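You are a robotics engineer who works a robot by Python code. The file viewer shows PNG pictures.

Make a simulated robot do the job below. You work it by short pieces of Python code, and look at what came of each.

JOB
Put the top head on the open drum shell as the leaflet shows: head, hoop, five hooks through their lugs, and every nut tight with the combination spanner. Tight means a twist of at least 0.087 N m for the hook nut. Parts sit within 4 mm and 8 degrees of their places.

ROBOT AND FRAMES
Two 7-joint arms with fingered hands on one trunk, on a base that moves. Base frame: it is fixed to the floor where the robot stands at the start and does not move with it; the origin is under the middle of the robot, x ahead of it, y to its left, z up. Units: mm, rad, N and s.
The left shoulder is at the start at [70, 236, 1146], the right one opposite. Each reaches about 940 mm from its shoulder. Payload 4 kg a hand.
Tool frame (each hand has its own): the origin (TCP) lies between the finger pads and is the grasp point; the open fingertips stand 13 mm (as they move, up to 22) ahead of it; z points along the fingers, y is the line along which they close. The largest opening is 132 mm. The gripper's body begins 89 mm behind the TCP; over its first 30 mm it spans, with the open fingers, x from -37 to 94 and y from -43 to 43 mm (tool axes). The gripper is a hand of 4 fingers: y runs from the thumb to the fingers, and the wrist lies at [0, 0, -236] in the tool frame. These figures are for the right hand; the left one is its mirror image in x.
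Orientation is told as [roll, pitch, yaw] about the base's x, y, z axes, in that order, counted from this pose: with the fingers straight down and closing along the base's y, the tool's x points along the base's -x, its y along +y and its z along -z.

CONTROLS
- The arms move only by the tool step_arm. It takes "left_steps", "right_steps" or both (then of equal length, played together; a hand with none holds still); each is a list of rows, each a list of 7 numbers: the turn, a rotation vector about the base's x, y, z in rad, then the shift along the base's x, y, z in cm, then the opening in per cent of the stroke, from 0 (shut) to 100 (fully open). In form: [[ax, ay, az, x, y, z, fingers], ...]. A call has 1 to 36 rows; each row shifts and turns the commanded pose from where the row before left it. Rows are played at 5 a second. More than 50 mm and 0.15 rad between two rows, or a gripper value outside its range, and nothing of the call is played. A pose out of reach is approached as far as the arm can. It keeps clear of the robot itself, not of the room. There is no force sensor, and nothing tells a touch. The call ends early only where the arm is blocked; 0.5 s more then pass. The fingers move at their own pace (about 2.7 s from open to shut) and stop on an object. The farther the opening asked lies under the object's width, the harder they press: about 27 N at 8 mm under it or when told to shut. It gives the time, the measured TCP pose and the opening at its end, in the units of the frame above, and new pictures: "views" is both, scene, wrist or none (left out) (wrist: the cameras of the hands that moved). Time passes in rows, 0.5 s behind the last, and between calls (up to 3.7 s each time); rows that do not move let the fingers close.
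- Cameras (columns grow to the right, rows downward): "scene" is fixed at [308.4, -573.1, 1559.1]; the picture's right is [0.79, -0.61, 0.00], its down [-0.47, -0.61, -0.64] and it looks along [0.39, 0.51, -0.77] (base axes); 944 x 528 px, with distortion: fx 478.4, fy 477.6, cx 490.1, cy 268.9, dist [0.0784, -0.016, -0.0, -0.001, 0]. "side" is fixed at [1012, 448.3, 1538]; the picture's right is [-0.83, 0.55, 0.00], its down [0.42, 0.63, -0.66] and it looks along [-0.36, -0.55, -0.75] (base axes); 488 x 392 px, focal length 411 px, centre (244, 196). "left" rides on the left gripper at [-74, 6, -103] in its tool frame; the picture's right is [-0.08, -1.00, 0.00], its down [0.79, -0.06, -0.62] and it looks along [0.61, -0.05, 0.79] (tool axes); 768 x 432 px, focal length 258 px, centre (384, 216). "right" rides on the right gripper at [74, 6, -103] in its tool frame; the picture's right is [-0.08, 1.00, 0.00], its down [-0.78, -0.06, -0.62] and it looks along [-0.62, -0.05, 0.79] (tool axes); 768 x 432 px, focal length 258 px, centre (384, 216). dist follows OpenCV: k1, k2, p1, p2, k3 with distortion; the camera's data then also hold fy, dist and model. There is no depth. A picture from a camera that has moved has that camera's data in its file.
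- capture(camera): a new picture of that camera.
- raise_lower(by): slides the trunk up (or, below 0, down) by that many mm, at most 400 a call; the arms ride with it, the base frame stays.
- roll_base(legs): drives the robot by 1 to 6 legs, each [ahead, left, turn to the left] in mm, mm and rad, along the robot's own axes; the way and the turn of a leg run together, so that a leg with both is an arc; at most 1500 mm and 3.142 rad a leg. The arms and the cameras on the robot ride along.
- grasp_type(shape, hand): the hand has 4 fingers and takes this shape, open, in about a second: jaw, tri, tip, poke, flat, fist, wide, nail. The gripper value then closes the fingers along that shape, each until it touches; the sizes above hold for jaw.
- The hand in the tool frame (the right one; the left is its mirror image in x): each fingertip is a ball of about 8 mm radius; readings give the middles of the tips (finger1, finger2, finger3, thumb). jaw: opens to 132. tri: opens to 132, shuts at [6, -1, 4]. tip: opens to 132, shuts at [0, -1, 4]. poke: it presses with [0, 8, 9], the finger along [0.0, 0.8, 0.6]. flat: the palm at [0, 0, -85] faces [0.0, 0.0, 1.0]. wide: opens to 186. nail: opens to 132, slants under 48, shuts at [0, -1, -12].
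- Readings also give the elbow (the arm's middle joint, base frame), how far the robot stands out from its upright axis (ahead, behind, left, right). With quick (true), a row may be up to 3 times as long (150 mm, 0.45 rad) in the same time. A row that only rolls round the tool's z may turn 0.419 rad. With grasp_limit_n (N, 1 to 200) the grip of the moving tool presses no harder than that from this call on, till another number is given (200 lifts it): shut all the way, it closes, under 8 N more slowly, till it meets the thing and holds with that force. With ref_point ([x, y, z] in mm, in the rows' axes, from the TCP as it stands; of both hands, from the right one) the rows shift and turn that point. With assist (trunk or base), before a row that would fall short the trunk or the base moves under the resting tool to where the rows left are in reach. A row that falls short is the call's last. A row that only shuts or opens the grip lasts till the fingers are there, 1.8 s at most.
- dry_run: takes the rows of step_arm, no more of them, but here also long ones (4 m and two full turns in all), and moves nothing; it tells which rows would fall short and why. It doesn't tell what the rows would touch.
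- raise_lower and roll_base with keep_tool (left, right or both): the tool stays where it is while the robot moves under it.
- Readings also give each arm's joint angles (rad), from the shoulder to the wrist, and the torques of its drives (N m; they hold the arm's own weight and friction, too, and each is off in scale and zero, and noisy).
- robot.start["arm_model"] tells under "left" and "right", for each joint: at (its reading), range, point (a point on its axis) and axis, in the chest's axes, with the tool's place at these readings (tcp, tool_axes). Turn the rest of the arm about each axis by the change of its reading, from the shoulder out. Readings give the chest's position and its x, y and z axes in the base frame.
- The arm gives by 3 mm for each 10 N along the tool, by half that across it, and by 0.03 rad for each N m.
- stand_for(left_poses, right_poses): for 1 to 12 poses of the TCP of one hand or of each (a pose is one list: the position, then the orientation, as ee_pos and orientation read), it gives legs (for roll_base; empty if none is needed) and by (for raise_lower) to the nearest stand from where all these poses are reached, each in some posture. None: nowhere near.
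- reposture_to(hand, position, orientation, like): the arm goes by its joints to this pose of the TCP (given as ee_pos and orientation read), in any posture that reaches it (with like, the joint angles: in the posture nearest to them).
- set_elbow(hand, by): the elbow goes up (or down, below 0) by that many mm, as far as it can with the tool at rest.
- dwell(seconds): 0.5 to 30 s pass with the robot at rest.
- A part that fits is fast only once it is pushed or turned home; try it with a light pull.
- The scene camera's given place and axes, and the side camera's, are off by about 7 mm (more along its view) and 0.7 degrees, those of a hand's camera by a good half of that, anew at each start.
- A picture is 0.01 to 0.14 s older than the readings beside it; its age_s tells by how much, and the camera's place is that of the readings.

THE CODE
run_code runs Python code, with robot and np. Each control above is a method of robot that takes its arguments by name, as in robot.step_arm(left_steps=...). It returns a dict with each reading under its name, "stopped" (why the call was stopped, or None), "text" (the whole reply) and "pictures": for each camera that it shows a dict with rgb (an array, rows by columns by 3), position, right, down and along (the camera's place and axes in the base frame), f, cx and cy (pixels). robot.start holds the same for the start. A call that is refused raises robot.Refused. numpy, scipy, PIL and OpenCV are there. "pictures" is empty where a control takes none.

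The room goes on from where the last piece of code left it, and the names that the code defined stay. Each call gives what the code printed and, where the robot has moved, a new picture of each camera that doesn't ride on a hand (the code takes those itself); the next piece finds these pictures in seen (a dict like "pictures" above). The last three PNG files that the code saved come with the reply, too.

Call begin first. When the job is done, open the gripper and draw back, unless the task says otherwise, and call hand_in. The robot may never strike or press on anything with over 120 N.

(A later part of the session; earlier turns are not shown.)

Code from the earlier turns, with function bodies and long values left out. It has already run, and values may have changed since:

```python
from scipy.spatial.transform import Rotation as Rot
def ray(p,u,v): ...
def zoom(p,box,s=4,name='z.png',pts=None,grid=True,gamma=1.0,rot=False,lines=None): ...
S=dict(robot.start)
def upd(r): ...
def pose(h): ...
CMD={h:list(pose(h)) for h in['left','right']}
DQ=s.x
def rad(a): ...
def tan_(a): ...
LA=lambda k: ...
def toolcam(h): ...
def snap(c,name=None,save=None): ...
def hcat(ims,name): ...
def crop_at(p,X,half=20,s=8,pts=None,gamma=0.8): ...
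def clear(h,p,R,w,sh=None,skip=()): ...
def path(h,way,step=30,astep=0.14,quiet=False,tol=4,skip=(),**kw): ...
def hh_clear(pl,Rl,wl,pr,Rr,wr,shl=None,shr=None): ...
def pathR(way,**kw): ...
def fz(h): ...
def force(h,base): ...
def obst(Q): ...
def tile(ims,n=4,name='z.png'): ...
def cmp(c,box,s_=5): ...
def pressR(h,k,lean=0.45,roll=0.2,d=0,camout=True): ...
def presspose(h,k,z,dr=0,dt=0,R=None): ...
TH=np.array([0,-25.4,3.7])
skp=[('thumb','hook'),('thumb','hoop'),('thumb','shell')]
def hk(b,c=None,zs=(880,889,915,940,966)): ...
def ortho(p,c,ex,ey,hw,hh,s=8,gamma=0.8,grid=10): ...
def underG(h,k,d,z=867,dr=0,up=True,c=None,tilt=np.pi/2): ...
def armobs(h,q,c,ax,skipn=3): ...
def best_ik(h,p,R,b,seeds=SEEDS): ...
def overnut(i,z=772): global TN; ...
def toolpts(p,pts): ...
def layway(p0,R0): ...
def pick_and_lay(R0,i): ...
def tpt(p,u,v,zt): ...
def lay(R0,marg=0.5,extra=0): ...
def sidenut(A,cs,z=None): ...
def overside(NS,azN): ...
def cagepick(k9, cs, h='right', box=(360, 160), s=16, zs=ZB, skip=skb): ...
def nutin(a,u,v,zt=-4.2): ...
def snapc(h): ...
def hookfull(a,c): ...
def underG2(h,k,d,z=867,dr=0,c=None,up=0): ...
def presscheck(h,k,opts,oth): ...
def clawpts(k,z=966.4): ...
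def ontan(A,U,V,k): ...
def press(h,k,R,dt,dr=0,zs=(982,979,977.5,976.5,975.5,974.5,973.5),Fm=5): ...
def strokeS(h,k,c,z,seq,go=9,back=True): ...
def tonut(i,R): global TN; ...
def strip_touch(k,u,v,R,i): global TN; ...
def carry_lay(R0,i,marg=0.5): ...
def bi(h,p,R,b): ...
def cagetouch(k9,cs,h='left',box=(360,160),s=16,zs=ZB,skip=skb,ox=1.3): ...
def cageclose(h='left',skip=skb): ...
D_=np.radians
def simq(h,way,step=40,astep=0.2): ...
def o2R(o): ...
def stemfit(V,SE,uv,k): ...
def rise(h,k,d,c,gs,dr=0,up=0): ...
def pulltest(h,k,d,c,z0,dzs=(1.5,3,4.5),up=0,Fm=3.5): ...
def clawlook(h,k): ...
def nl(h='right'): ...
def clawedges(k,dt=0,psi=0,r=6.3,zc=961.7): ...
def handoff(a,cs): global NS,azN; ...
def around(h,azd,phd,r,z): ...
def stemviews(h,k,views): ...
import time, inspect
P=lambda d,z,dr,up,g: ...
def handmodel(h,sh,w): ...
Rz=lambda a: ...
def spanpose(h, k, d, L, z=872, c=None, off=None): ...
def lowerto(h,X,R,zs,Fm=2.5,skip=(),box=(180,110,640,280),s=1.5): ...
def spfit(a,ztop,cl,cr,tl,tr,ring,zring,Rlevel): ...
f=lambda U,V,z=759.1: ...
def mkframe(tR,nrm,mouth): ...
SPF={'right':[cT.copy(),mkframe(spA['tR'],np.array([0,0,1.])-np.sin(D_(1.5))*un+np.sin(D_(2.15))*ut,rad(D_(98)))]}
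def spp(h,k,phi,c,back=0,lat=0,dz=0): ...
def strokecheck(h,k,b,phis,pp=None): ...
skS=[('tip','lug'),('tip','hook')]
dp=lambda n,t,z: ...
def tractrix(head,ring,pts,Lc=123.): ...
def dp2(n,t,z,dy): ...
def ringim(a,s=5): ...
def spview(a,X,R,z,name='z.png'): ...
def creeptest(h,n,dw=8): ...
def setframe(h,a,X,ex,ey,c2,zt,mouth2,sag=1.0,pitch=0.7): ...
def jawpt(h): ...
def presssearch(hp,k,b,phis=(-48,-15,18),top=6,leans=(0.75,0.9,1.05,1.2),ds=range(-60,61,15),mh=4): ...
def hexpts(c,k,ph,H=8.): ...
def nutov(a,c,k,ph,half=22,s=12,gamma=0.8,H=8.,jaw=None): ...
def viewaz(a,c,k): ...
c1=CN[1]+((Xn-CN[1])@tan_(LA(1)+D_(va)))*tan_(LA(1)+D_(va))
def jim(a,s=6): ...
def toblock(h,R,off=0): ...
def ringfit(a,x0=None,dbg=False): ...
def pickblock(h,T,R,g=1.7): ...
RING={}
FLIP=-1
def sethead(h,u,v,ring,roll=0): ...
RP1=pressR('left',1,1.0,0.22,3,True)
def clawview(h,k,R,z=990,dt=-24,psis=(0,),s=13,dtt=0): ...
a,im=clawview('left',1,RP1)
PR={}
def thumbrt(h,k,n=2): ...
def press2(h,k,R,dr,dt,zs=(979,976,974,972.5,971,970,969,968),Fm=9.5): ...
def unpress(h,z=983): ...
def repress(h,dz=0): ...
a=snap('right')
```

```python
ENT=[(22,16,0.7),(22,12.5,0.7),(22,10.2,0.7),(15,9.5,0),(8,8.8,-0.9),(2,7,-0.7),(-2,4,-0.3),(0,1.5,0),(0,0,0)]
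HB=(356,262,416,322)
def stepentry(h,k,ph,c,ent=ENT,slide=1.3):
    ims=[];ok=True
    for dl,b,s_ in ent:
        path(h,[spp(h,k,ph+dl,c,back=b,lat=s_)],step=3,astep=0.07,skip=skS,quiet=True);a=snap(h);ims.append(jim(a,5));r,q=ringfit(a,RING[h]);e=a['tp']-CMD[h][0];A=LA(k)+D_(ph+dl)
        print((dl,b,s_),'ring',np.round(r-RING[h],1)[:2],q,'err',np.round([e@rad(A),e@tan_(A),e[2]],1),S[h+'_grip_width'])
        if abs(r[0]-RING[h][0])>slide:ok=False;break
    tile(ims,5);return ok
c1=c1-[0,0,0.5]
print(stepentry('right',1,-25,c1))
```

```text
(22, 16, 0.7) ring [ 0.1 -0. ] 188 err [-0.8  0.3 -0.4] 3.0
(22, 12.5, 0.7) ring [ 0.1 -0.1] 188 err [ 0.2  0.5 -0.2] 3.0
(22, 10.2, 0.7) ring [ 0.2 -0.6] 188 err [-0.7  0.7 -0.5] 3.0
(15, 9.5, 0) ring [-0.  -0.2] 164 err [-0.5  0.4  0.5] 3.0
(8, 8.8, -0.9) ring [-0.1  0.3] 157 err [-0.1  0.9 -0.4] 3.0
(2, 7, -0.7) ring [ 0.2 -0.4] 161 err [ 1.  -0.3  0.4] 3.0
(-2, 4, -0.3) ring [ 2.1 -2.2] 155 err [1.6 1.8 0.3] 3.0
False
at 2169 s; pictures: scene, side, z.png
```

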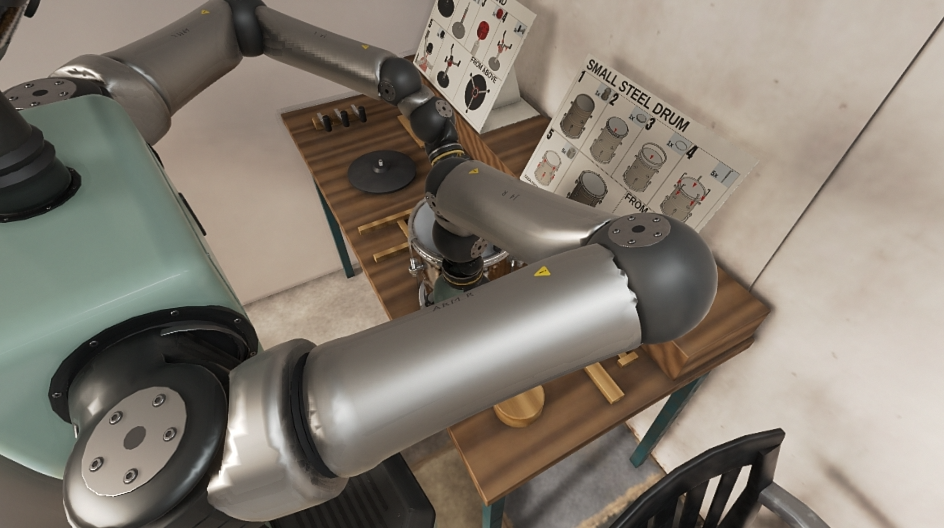

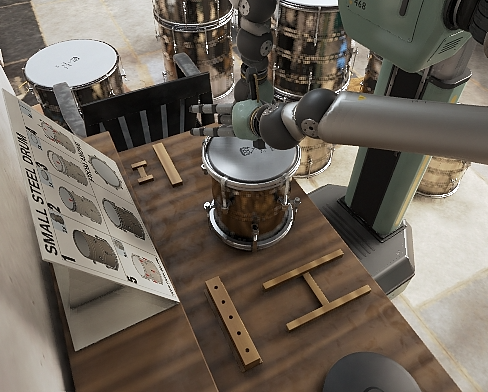

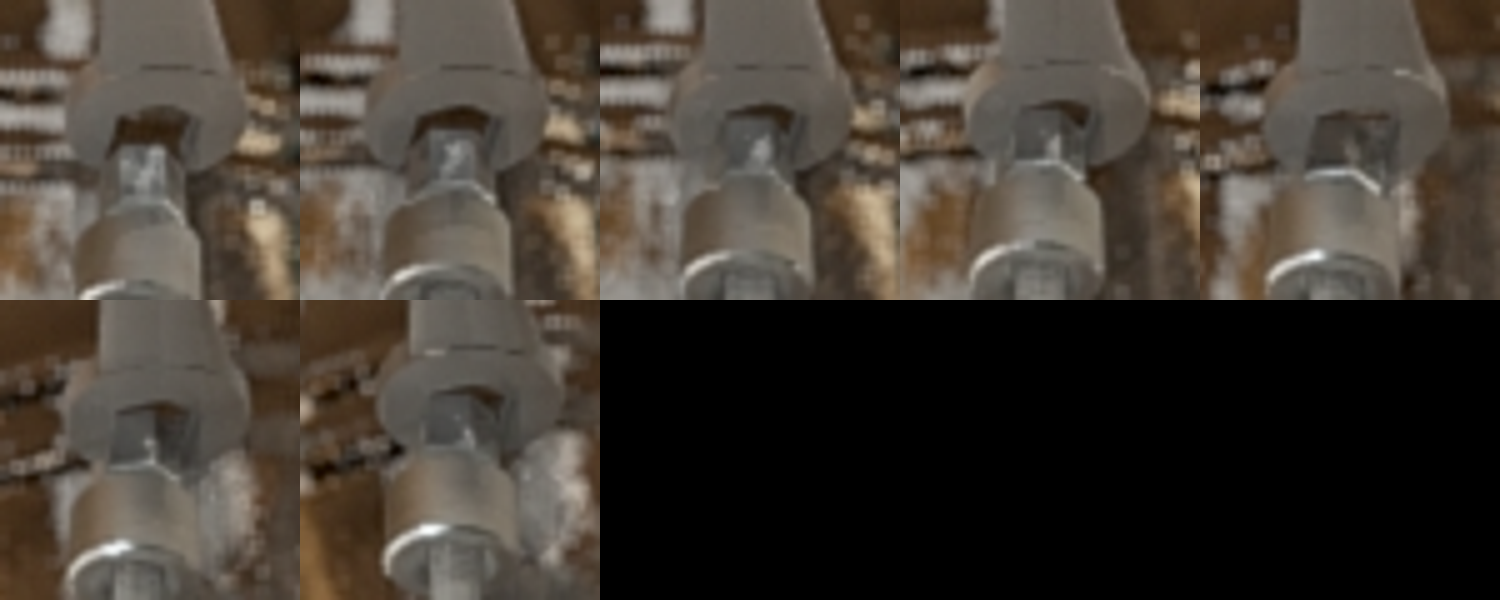

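```python
def avgsnap(h,n=6):
    a=snap(h);acc=a['rgb'].astype(float)
    for i in range(n-1):acc+=robot.capture(camera=h)['pictures'][h]['rgb']
    a['rgb']=(acc/n).astype(np.uint8);return a
a=avgsnap('right');im=zoom(a,(364,266,412,314),16,None,gamma=0.9,grid=True)
from PIL import ImageOps
hcat([ImageOps.autocontrast(im,cutoff=1),zoom(a,(328,0,396,84),6,None,gamma=0.8)],'z.png')
```

```text
at 2169 s; pictures: z.png
```

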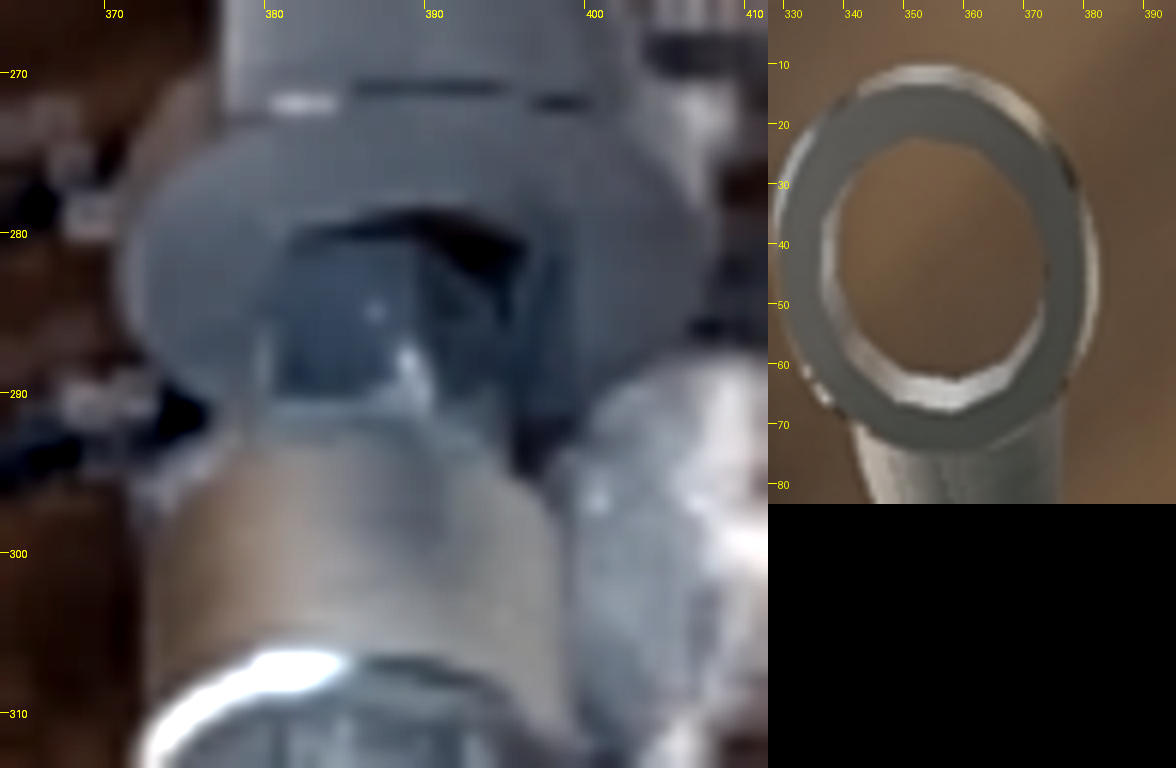

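```python
def upring(h,r):
    SPF[h][0][0]+=r[0]-RING[h][0];RING[h][0]=r[0]
upring('right',ringfit(a,RING['right'])[0]);print(SPF['right'][0])
ok=stepentry('right',1,-25,c1+[0,0,1.5],ent=[(-2,6.1,-0.8),(-7,5.6,-0.8),(-12,5.1,-0.8),(-2,4.8,-0.8),(4,4.5,-0.8),(9,4.2,-0.8),(0,3.5,-0.8),(-4,2.5,-0.8),(0,1.5,-0.8),(0,0.3,-0.8)],slide=2.0)
```

```text
[-61.431  -3.542  -1.631]
(-2, 6.1, -0.8) ring [ 0.2 -0.9] 169 err [ 2.2  1.2 -0.1] 3.0
(-7, 5.6, -0.8) ring [ 0.7 -0.8] 161 err [ 1.6  1.7 -0.8] 3.0
(-12, 5.1, -0.8) ring [ 1.2 -0.7] 160 err [ 1.6  1.5 -1.2] 3.0
(-2, 4.8, -0.8) ring [ 2.1 -0.9] 146 err [ 0.8 -0.1 -1. ] 3.0
at 2172 s; pictures: scene, side, z.png
```

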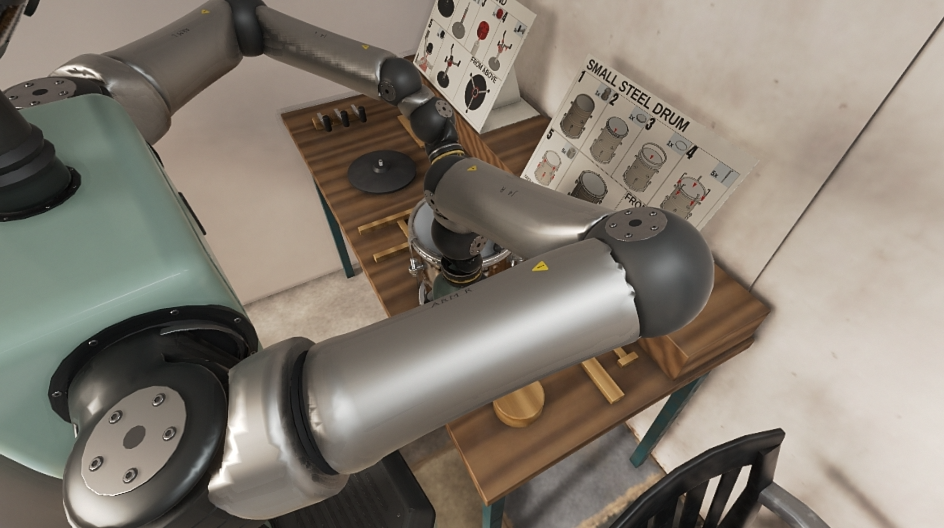

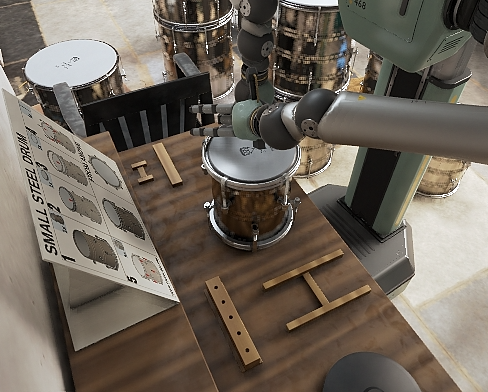

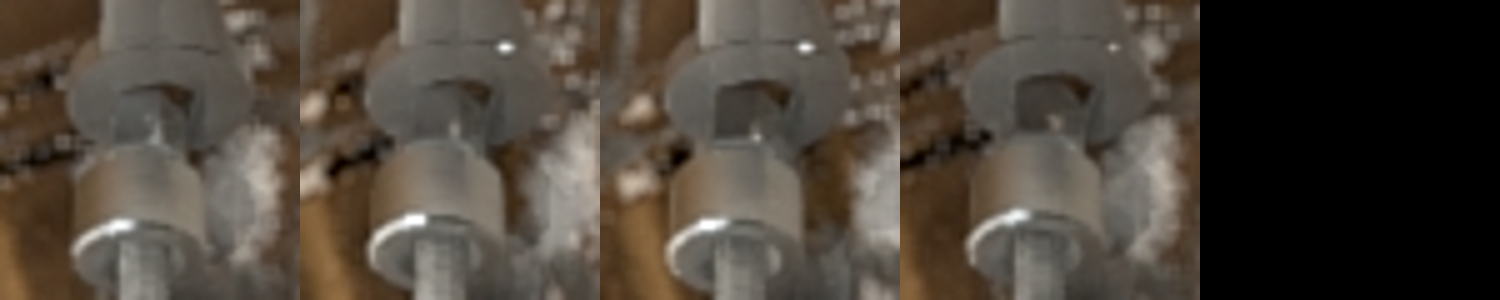

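```python
a=snap('right');upring('right',ringfit(a,RING['right'])[0]);print(SPF['right'][0])
cz=c1+[0,0,1.5];A=LA(1)+D_(-27);base=fz('right')[1];ims=[]
for b in(7.5,8.5,9.5,10.5,12,14):
    path('right',[spp('right',1,-27,cz,back=b,lat=-0.8)],step=3,skip=skS,quiet=True);a=snap('right');F=force('right',base);e=a['tp']-CMD['right'][0]
    print(b,np.round(ringfit(a,RING['right'])[0]-RING['right'],1)[:2],'F',np.round([F@rad(A),F@tan_(A),F[2]],1),'err',np.round([e@rad(A),e@tan_(A),e[2]],1));ims.append(zoom(a,(364,262,412,314),8,None,gamma=0.9,grid=False))
tile(ims,3)
```

```text
[-59.312  -3.542  -1.631]
7.5 [ 0.1 -0.6] F [-0.2 -0.2 -0.2] err [ 0.2 -0.1 -0.7]
8.5 [-0.  -0.4] F [-2.4 -0.5  0.2] err [-1.   0.   0.6]
9.5 [ 0.  -0.7] F [-3.  -0.4  1.3] err [-0.8 -0.2 -0.1]
10.5 [-0. -0.] F [-3.4 -1.5 -1. ] err [-1.7 -0.1  0.3]
12 [-0.  -0.1] F [-3.1 -0.5  0.3] err [-0.8  0.1  0.3]
14 [-0.  -0.1] F [-2.6 -1.3  0.8] err [-1.3 -0.2  0.1]
at 2175 s; pictures: scene, side, z.png
```

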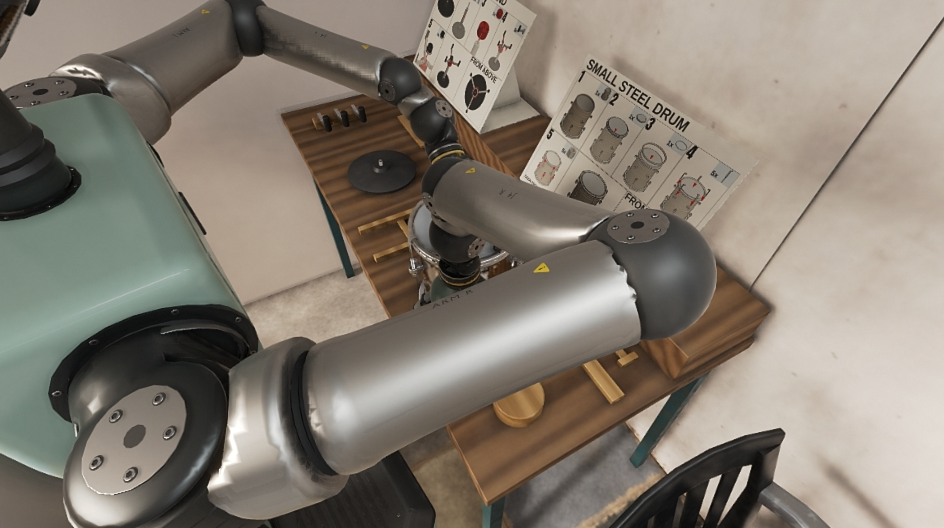

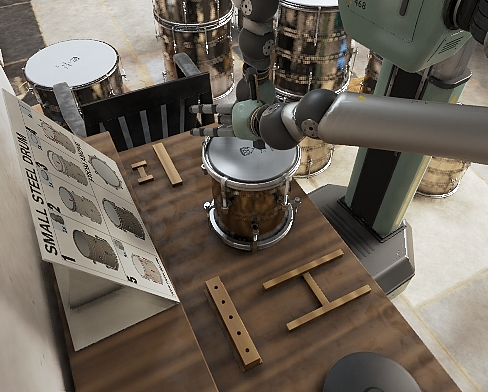

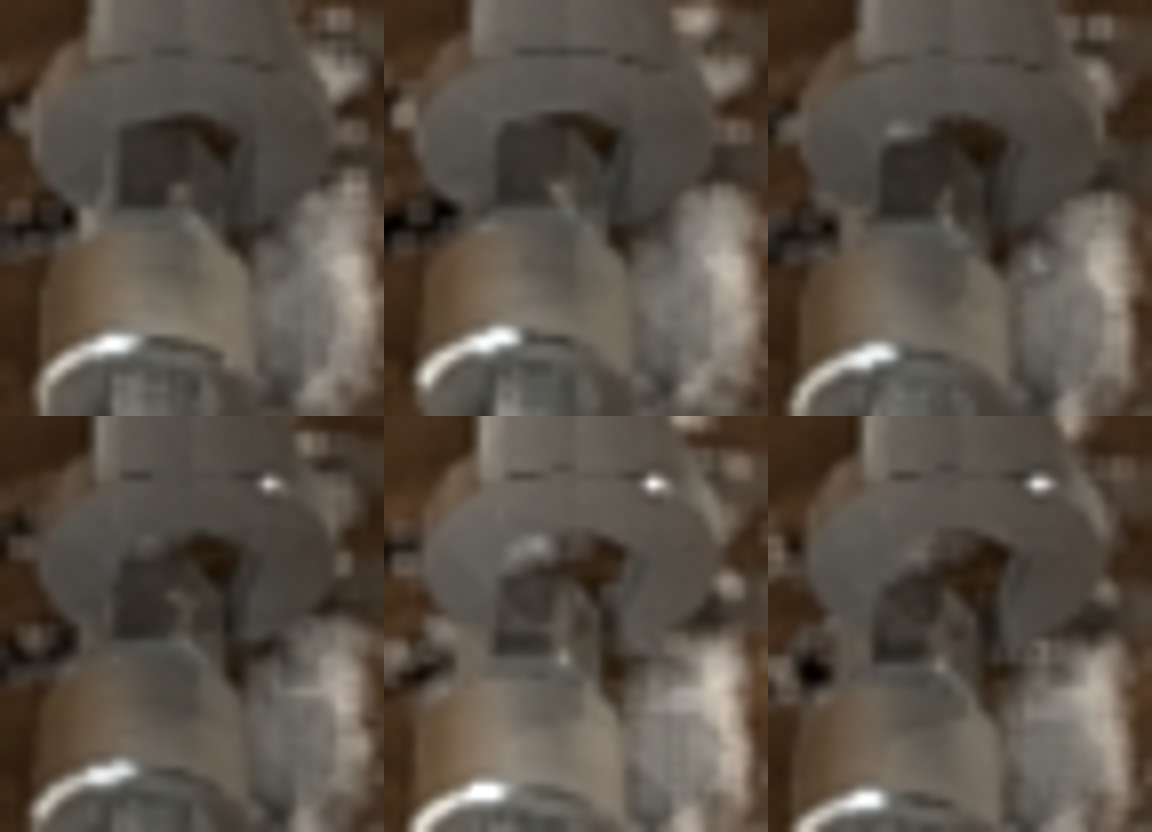

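```python
TILT={'right':0.,'left':0.}
def spp(h,k,phi,c,back=0,lat=0,dz=0,tilt=None):
    a_=LA(k)+np.radians(phi);tl=TILT[h] if tilt is None else tilt
    R=Rz(a_)@Rot.from_euler('y',D_(tl)).as_matrix()@SPF[h][1].T;X=np.array(c,float)+back*rad(a_)+lat*tan_(a_)+[0,0,dz]
    return X-R@SPF[h][0],R
SPL=122.7
def sethead(h,u,v,ring,roll=0):
    cam=toolcam(h);sg=1 if h=='right' else -1;o,d=ray(cam,u,v);xh=ring[0]-sg*SPL;P=o+d*(xh-o[0])/d[0];c=P+[0,0,2]
    hd=np.r_[(c-ring)[:2],0];hd/=np.linalg.norm(hd);up=np.array([0,np.sin(D_(roll)),-1.]);up/=np.linalg.norm(up)
    m=Rot.from_rotvec(up*D_(14.2*FLIP)).as_matrix()@hd;SPF[h]=[c,mkframe(np.eye(3),up,m)];RING[h]=np.array(ring);print('head',np.round(c,1))
a=avgsnap('right',4);zoom(a,(360,258,412,310),14,'z.png',gamma=0.9);print(ringfit(a,RING['right']))
old=[x.copy() for x in SPF['right']];SPF['right'][0]=np.array([-57.,-3.3,-2.5])
for tl in(0,8,12,16,20):
    print(tl,[(ph,clear('right',*spp('right',1,ph,c1,tilt=tl),4)[0],hh_clear(*pose('left'),32,*spp('right',1,ph,c1,tilt=tl),4)[0]) for ph in(-70,-60,-45,-15,20,40,55,62)])
SPF['right']=old
```

```text
(array([65.629, -2.496, -7.5  ]), 153)
0 [(-70, -10.6, 0.2), (-60, -1.2, 3.1), (-45, 10.3, 3.4), (-15, 13.4, 4.2), (20, 8.5, 5.3), (40, -3.3, 0.6), (55, -11.1, -10.4), (62, -12.2, -16.3)]
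8 [(-70, -3.6, 2.3), (-60, 8.0, 4.6), (-45, 21.3, 8.1), (-15, 25.8, 13.3), (20, 20.7, 14.7), (40, 7.5, 11.1), (55, -4.1, 0.9), (62, -9.9, -5.3)]
12 [(-70, -4.6, 5.1), (-60, 9.6, 8.2), (-45, 18.9, 12.7), (-15, 31.3, 19.2), (20, 27.0, 19.9), (40, 13.4, 17.3), (55, 1.2, 7.4), (62, -5.1, 1.5)]
16 [(-70, -5.8, 9.5), (-60, 8.4, 13.2), (-45, 15.9, 18.5), (-15, 34.9, 25.7), (20, 33.2, 25.9), (40, 19.5, 23.9), (55, 6.8, 13.7), (62, 0.4, 8.7)]
20 [(-70, -7.3, 15.1), (-60, 6.9, 19.2), (-45, 13.0, 25.0), (-15, 39.0, 32.7), (20, 38.7, 32.4), (40, 25.6, 30.6), (55, 12.8, 20.5), (62, 6.2, 16.2)]
at 2175 s; pictures: z.png
```

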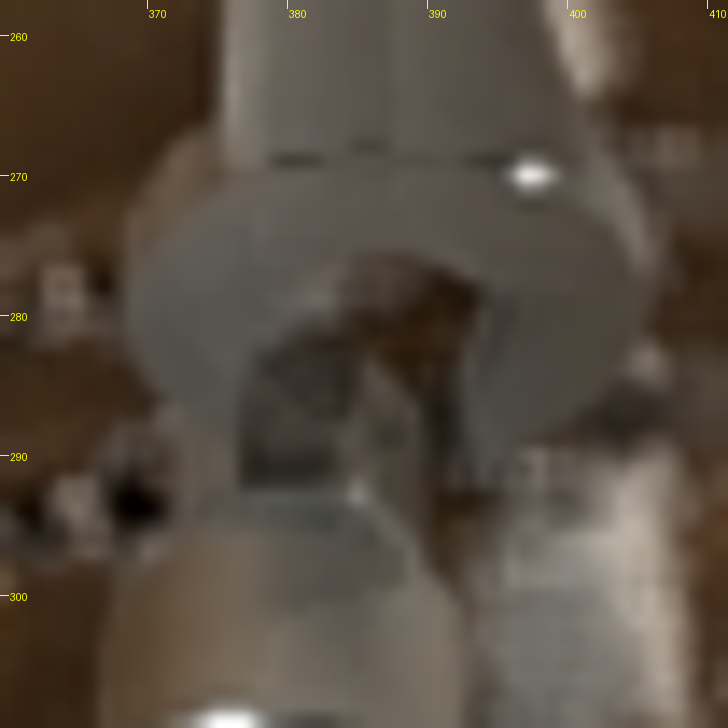

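```python
sethead('right',386.3,281,ringfit(a,RING['right'])[0]);TILT['right']=10
ph1=viewaz(a,c1,1)-23;print(ph1)
path('right',[spp('right',1,-27,c1,back=19,tilt=0),spp('right',1,ph1+22,c1,back=19)],step=5,astep=0.07,skip=skS,quiet=True);upd(robot.dwell(seconds=0.5));a2=snap('right');print(np.round(a2['tp']-CMD['right'][0],1),ringfit(a2,RING['right']))
hcat([nutov(a,c1,1,ph1,half=25,s=12),nutov(a2,c1,1,ph1,half=25,s=12)],'z.png')
```

```text
head [-57.1  -3.1  -1.4]
-40.45940290334801
[-0.2 -0.4  0.7] (array([65.661, -2.988, -7.5  ]), 167)
at 2177 s; pictures: scene, side, z.png
```

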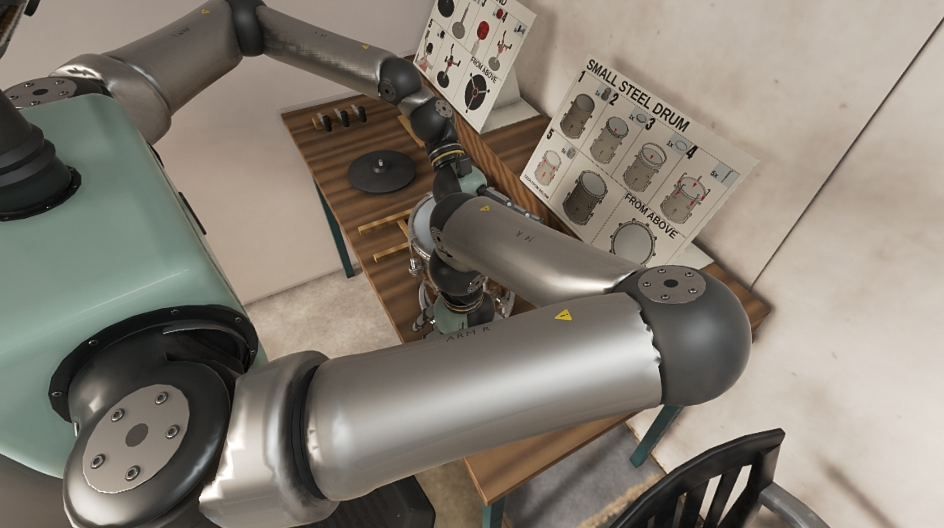

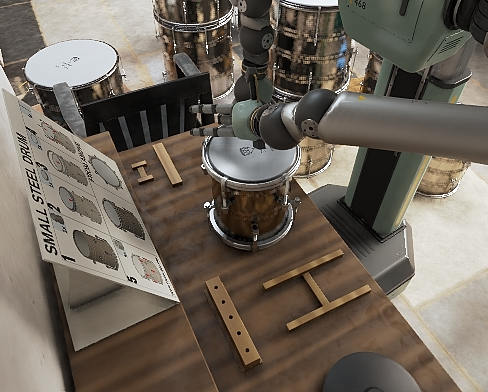

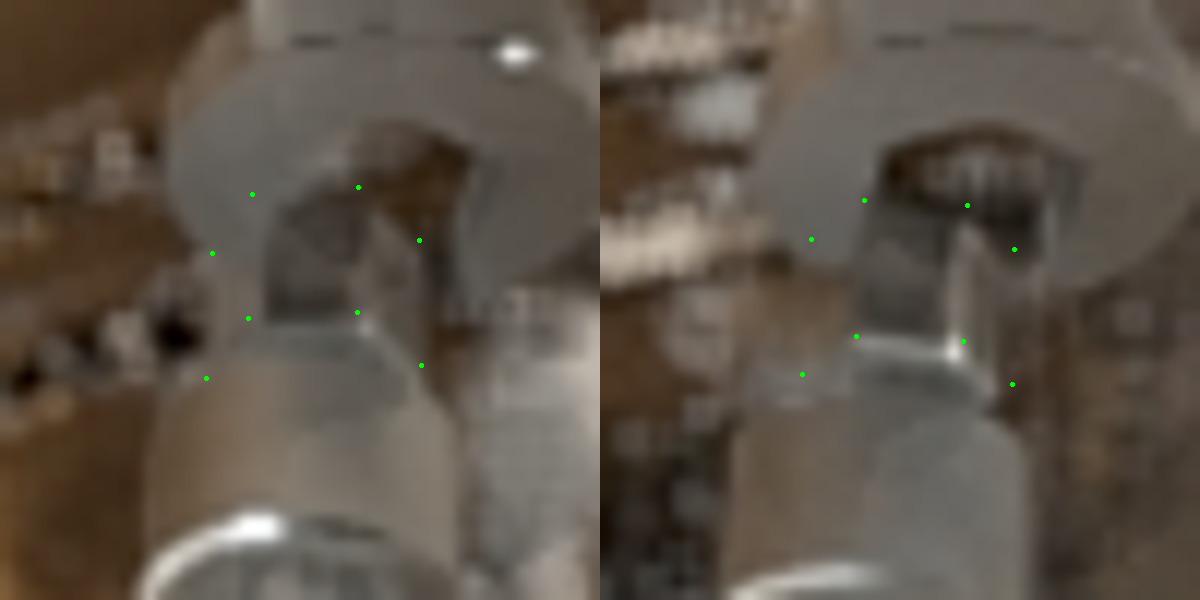

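```python
c1[2]=871.5
HB=(358,258,414,314)
def jim(a,s=6):return zoom(a,HB,s,None,gamma=0.85,grid=False)
ok=stepentry('right',1,ph1,c1,ent=[(22,12.5,0.3),(22,10.2,0.3),(22,9.2,0.3),(15,8.7,0),(8,8.0,-0.9),(2,6.5,-0.9),(-2,4.5,-0.5),(0,2.5,-0.3),(0,1,0),(0,0,0)],slide=1.0);print(ok)
```

```text
(22, 12.5, 0.3) ring [-0.  -0.4] 172 err [0.2 0.5 1.4] 3.1
(22, 10.2, 0.3) ring [ 0.  -0.5] 176 err [0.3 0.3 1.5] 3.1
(22, 9.2, 0.3) ring [ 0.8 -0.5] 161 err [-0.7  0.5  1.3] 3.4
(15, 8.7, 0) ring [1.4 0.3] 158 err [-0.1  1.1  0.2] 3.0
False
at 2181 s; pictures: scene, side, z.png
```

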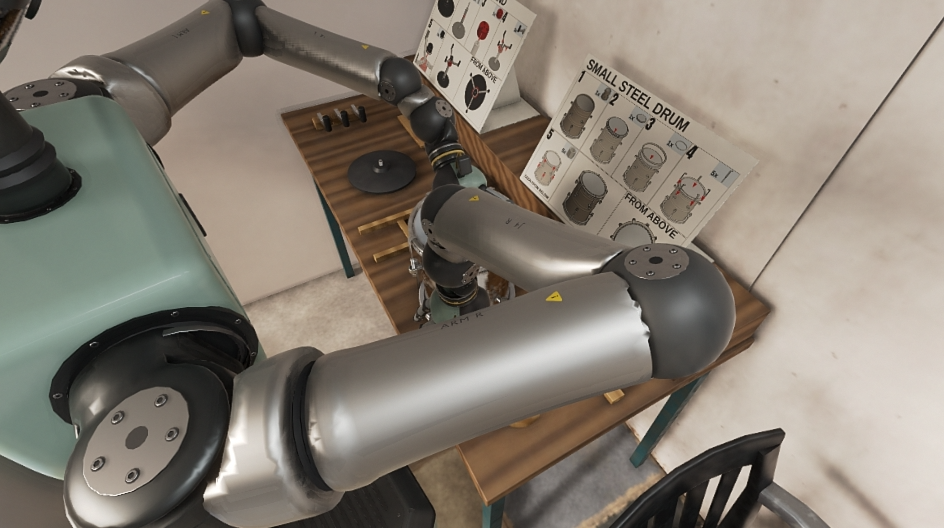

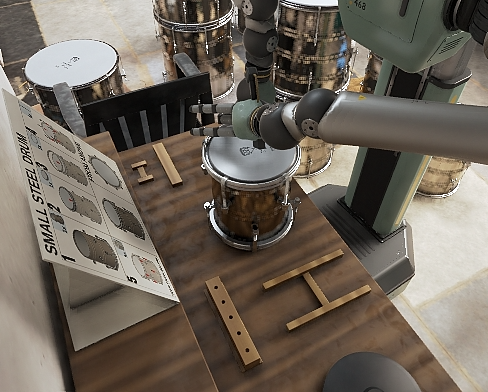

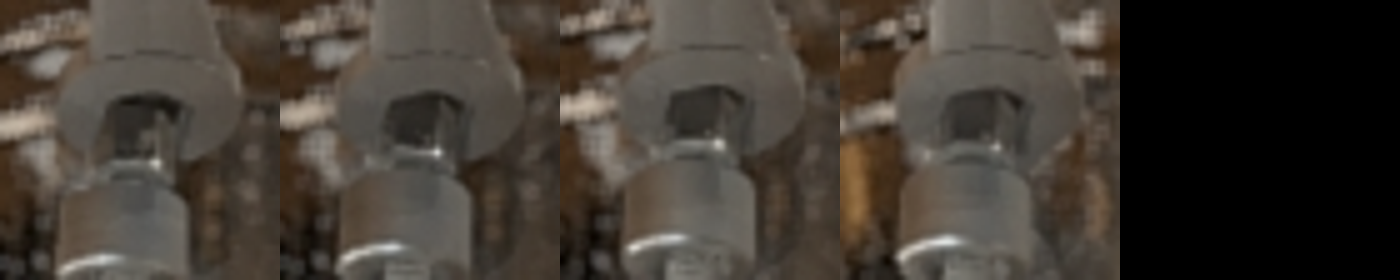

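```python
a=snap('right');upring('right',ringfit(a,RING['right'])[0]);print(SPF['right'][0]);TILT['right']=13
path('right',[spp('right',1,ph1+15,c1,back=14),spp('right',1,-56,c1,back=14)],step=5,astep=0.1,skip=skS,quiet=True)
ok=stepentry('right',1,0,c1,ent=[(-56,11,0),(-56,8.6,0),(-51,8.4,0),(-46,8.2,0),(-42,7.8,0),(-38,7.6,0),(-32,7.6,0),(-20,7.6,0),(0,7.6,0),(20,7.6,0)],slide=2.5);print(ok)
```

```text
[-55.699  -3.11   -1.449]
(-56, 11, 0) ring [-0.1  1.1] 122 err [-0.5  1.3  0.2] 3.1
(-56, 8.6, 0) ring [-0.   0.8] 141 err [-0.1  0.5 -0.3] 3.1
(-51, 8.4, 0) ring [-0.   0.3] 143 err [1.1 0.3 0.1] 3.1
(-46, 8.2, 0) ring [-0.   0.2] 153 err [-1.1  1.1  0.3] 3.1
(-42, 7.8, 0) ring [0.  0.7] 153 err [-1.3  0.3  0.1] 3.1
(-38, 7.6, 0) ring [0.1 0.5] 157 err [-1.   1.   0.8] 3.1
(-32, 7.6, 0) ring [0.  0.1] 151 err [-0.8  1.1  0.6] 3.1
(-20, 7.6, 0) ring [-0.1  0.5] 160 err [ 0.1  0.2 -0.2] 3.1
(0, 7.6, 0) ring [0.  0.3] 167 err [0.9 1.1 0.3] 3.1
(20, 7.6, 0) ring [0.  0.8] 164 err [ 0.2 -0.9 -0.5] 3.1
True
at 2195 s; pictures: scene, side, z.png
```

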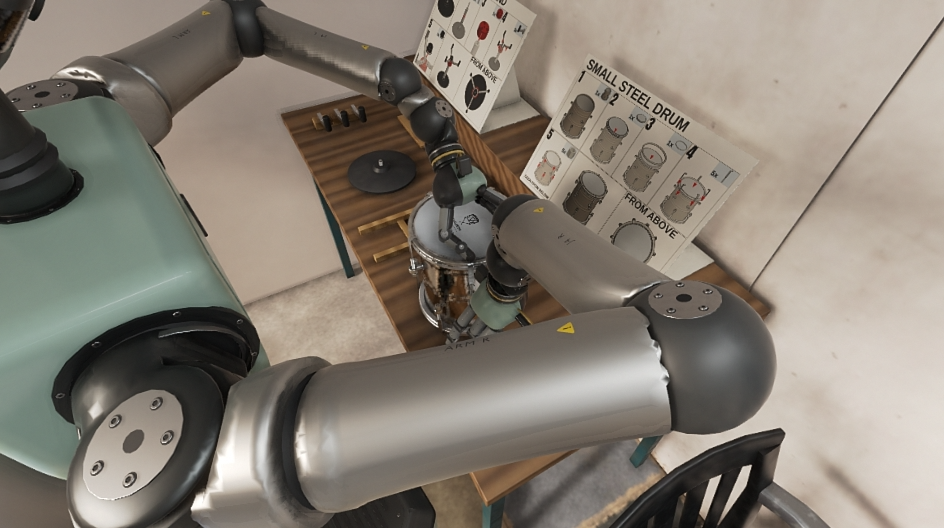

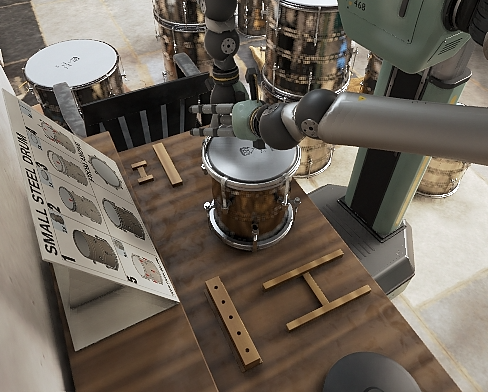

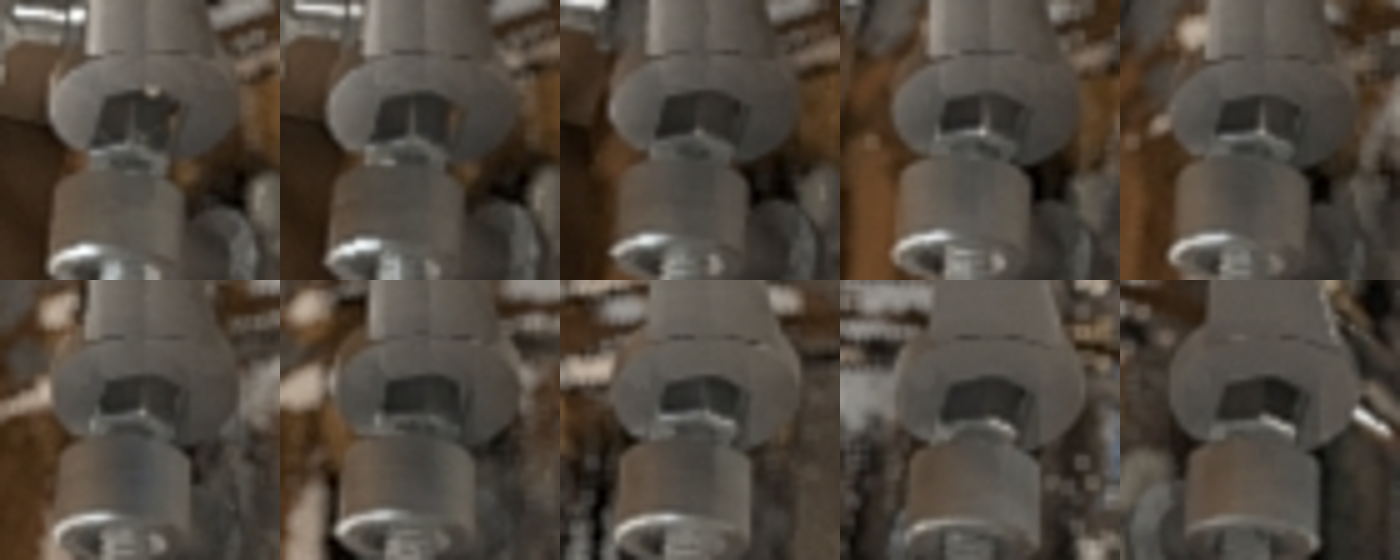

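```python
ok=stepentry('right',1,0,c1,ent=[(18,7.6,0),(17,6,0),(17,4.5,0),(17,3,0),(17,1.5,0),(17,0,0),(17,-1.2,0)],slide=0.7);print(ok)
crop_at(snap('left'),clawpts(1)[2],30,10,gamma=0.7).save('y.png')
```

```text
(18, 7.6, 0) ring [0.  0.5] 174 err [ 0.1  0.4 -1.2] 3.1
(17, 6, 0) ring [0.1 0.6] 175 err [ 1.2  0.1 -0.5] 3.1
(17, 4.5, 0) ring [0.  0.8] 165 err [-0.2 -0.6  0.1] 3.1
(17, 3, 0) ring [0.  0.1] 181 err [ 0.4 -0.3  1.6] 2.2
(17, 1.5, 0) ring [0.1 0.1] 181 err [ 1.  -0.1 -0. ] 2.2
(17, 0, 0) ring [ 0.1 -0. ] 178 err [2.4 0.  0. ] 2.2
(17, -1.2, 0) ring [0.2 0. ] 171 err [ 2.7 -0.  -0.4] 2.2
True
at 2199 s; pictures: scene, side, z.png, y.png
```

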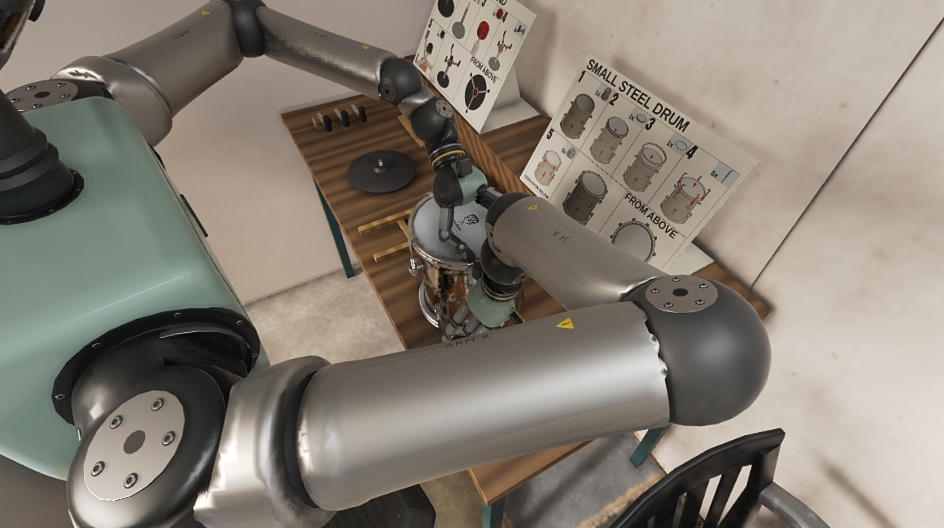

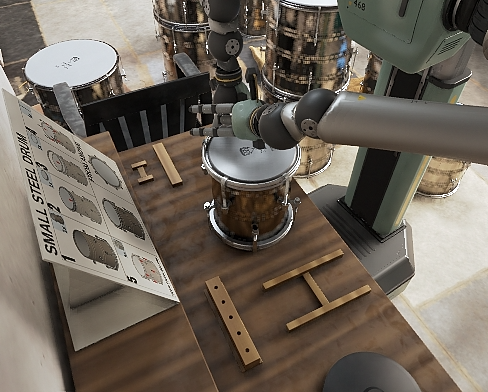

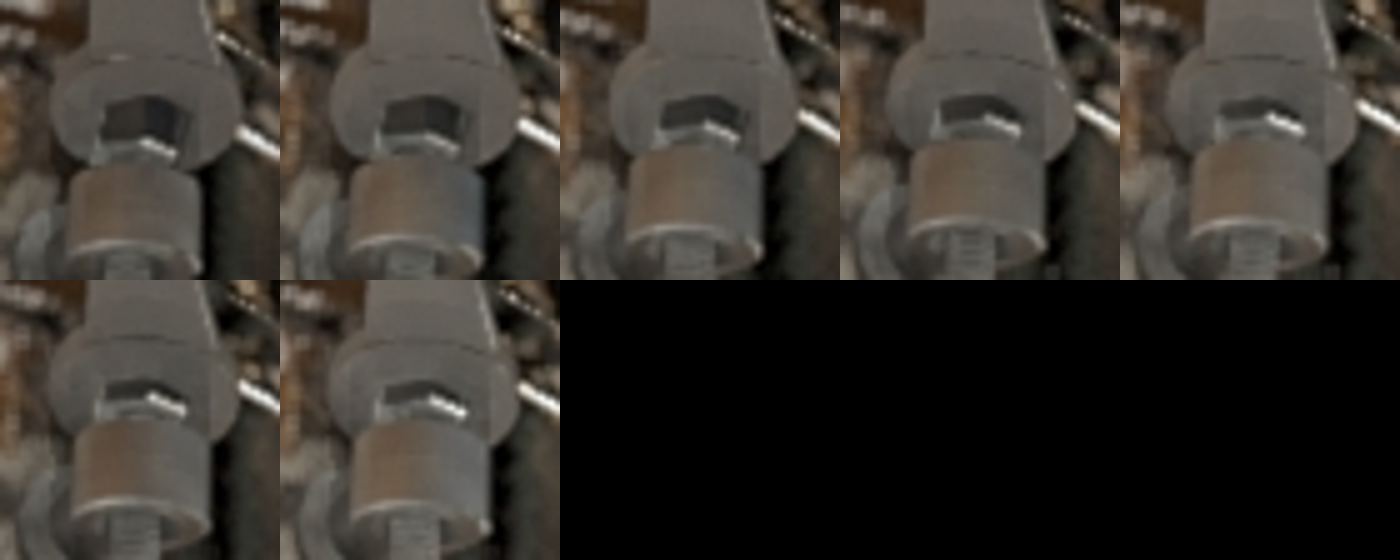

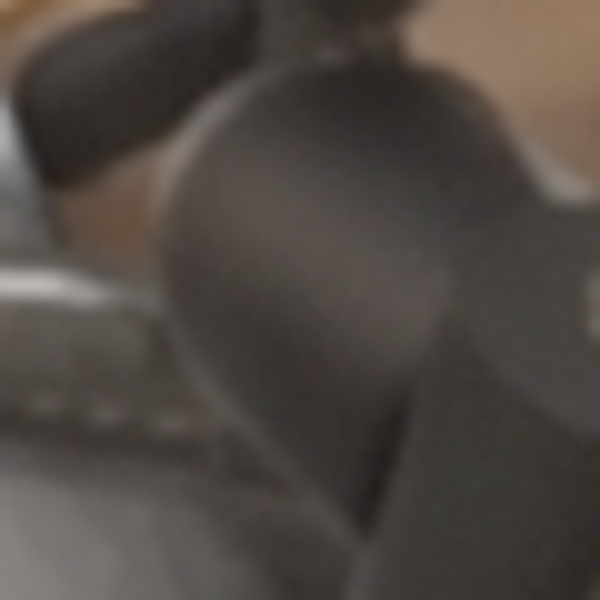

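```python
path('right',[spp('right',1,17,c1,back=3.5)],step=3,skip=skS,quiet=True);a=snap('right');print(S['right_grip_width'],S['right_fingertips'],ringfit(a,RING['right']))
hcat([zoom(a,(320,0,450,320),2.4,None,gamma=0.7),ringim(a,7)],'z.png')
```

```text
2.2 [[23.6, 79.4, 2.8], [-0.1, 8.9, -9.9], [-23.3, 79.7, 3.3], [0.0, -12.5, -11.9]] (array([67.085, -2.285, -7.5  ]), 172)
at 2200 s; pictures: scene, side, z.png
```

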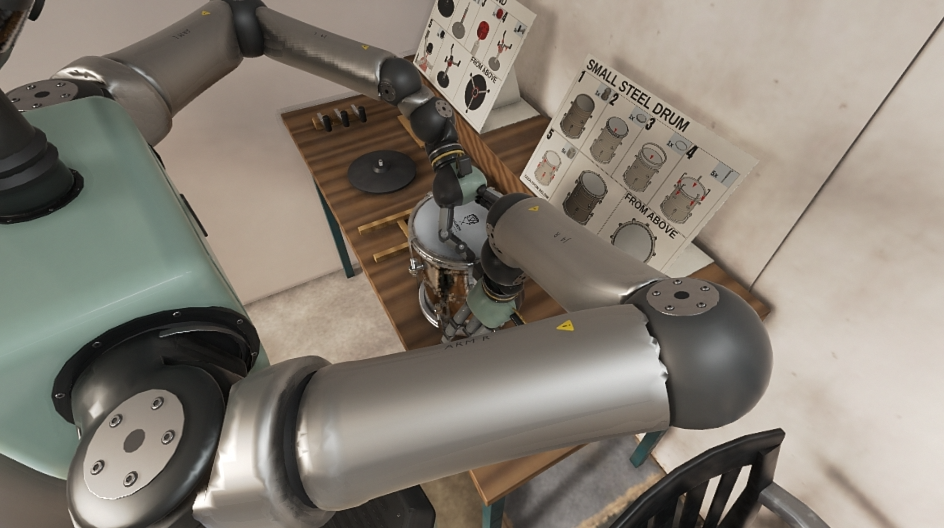

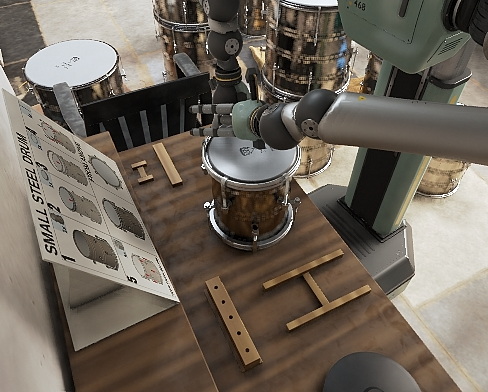

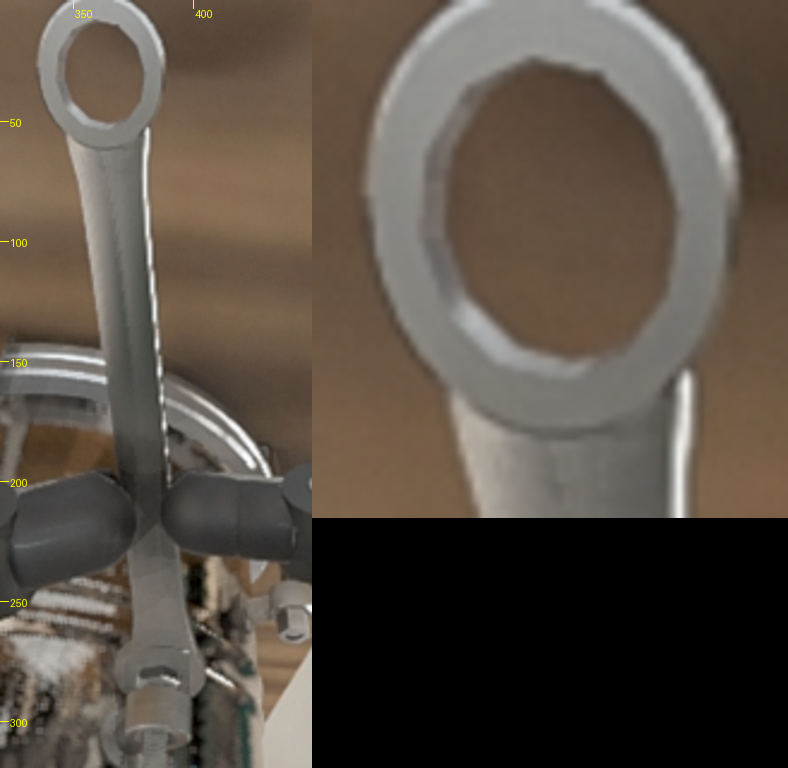

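```python
print(hh_clear(*presspose('left',1,990,dr=-3,dt=-24,R=RP1),32,*pose('right'),4))
def clawview(h,k,R,z=988,dt=-24,dr=-4,move=True):
    if move:path(h,[presspose(h,k,z,dr=dr,dt=dt,R=R)],step=10,skip=skp,quiet=True,tol=1);upd(robot.dwell(seconds=0.5))
    a=avgsnap(h,3);X=np.r_[DQ[:2],963]+98.4*rad(LA(k));return a,ortho(a,X,-tan_(LA(k)),rad(LA(k)),15,15,s=16,grid=5,gamma=0.7)
unpress('left',986);a,im=clawview('left',1,RP1);im.save('z.png')
```

```text
(27.1, 'thumbtip', 'box')
at 2203 s; pictures: scene, side, z.png
```

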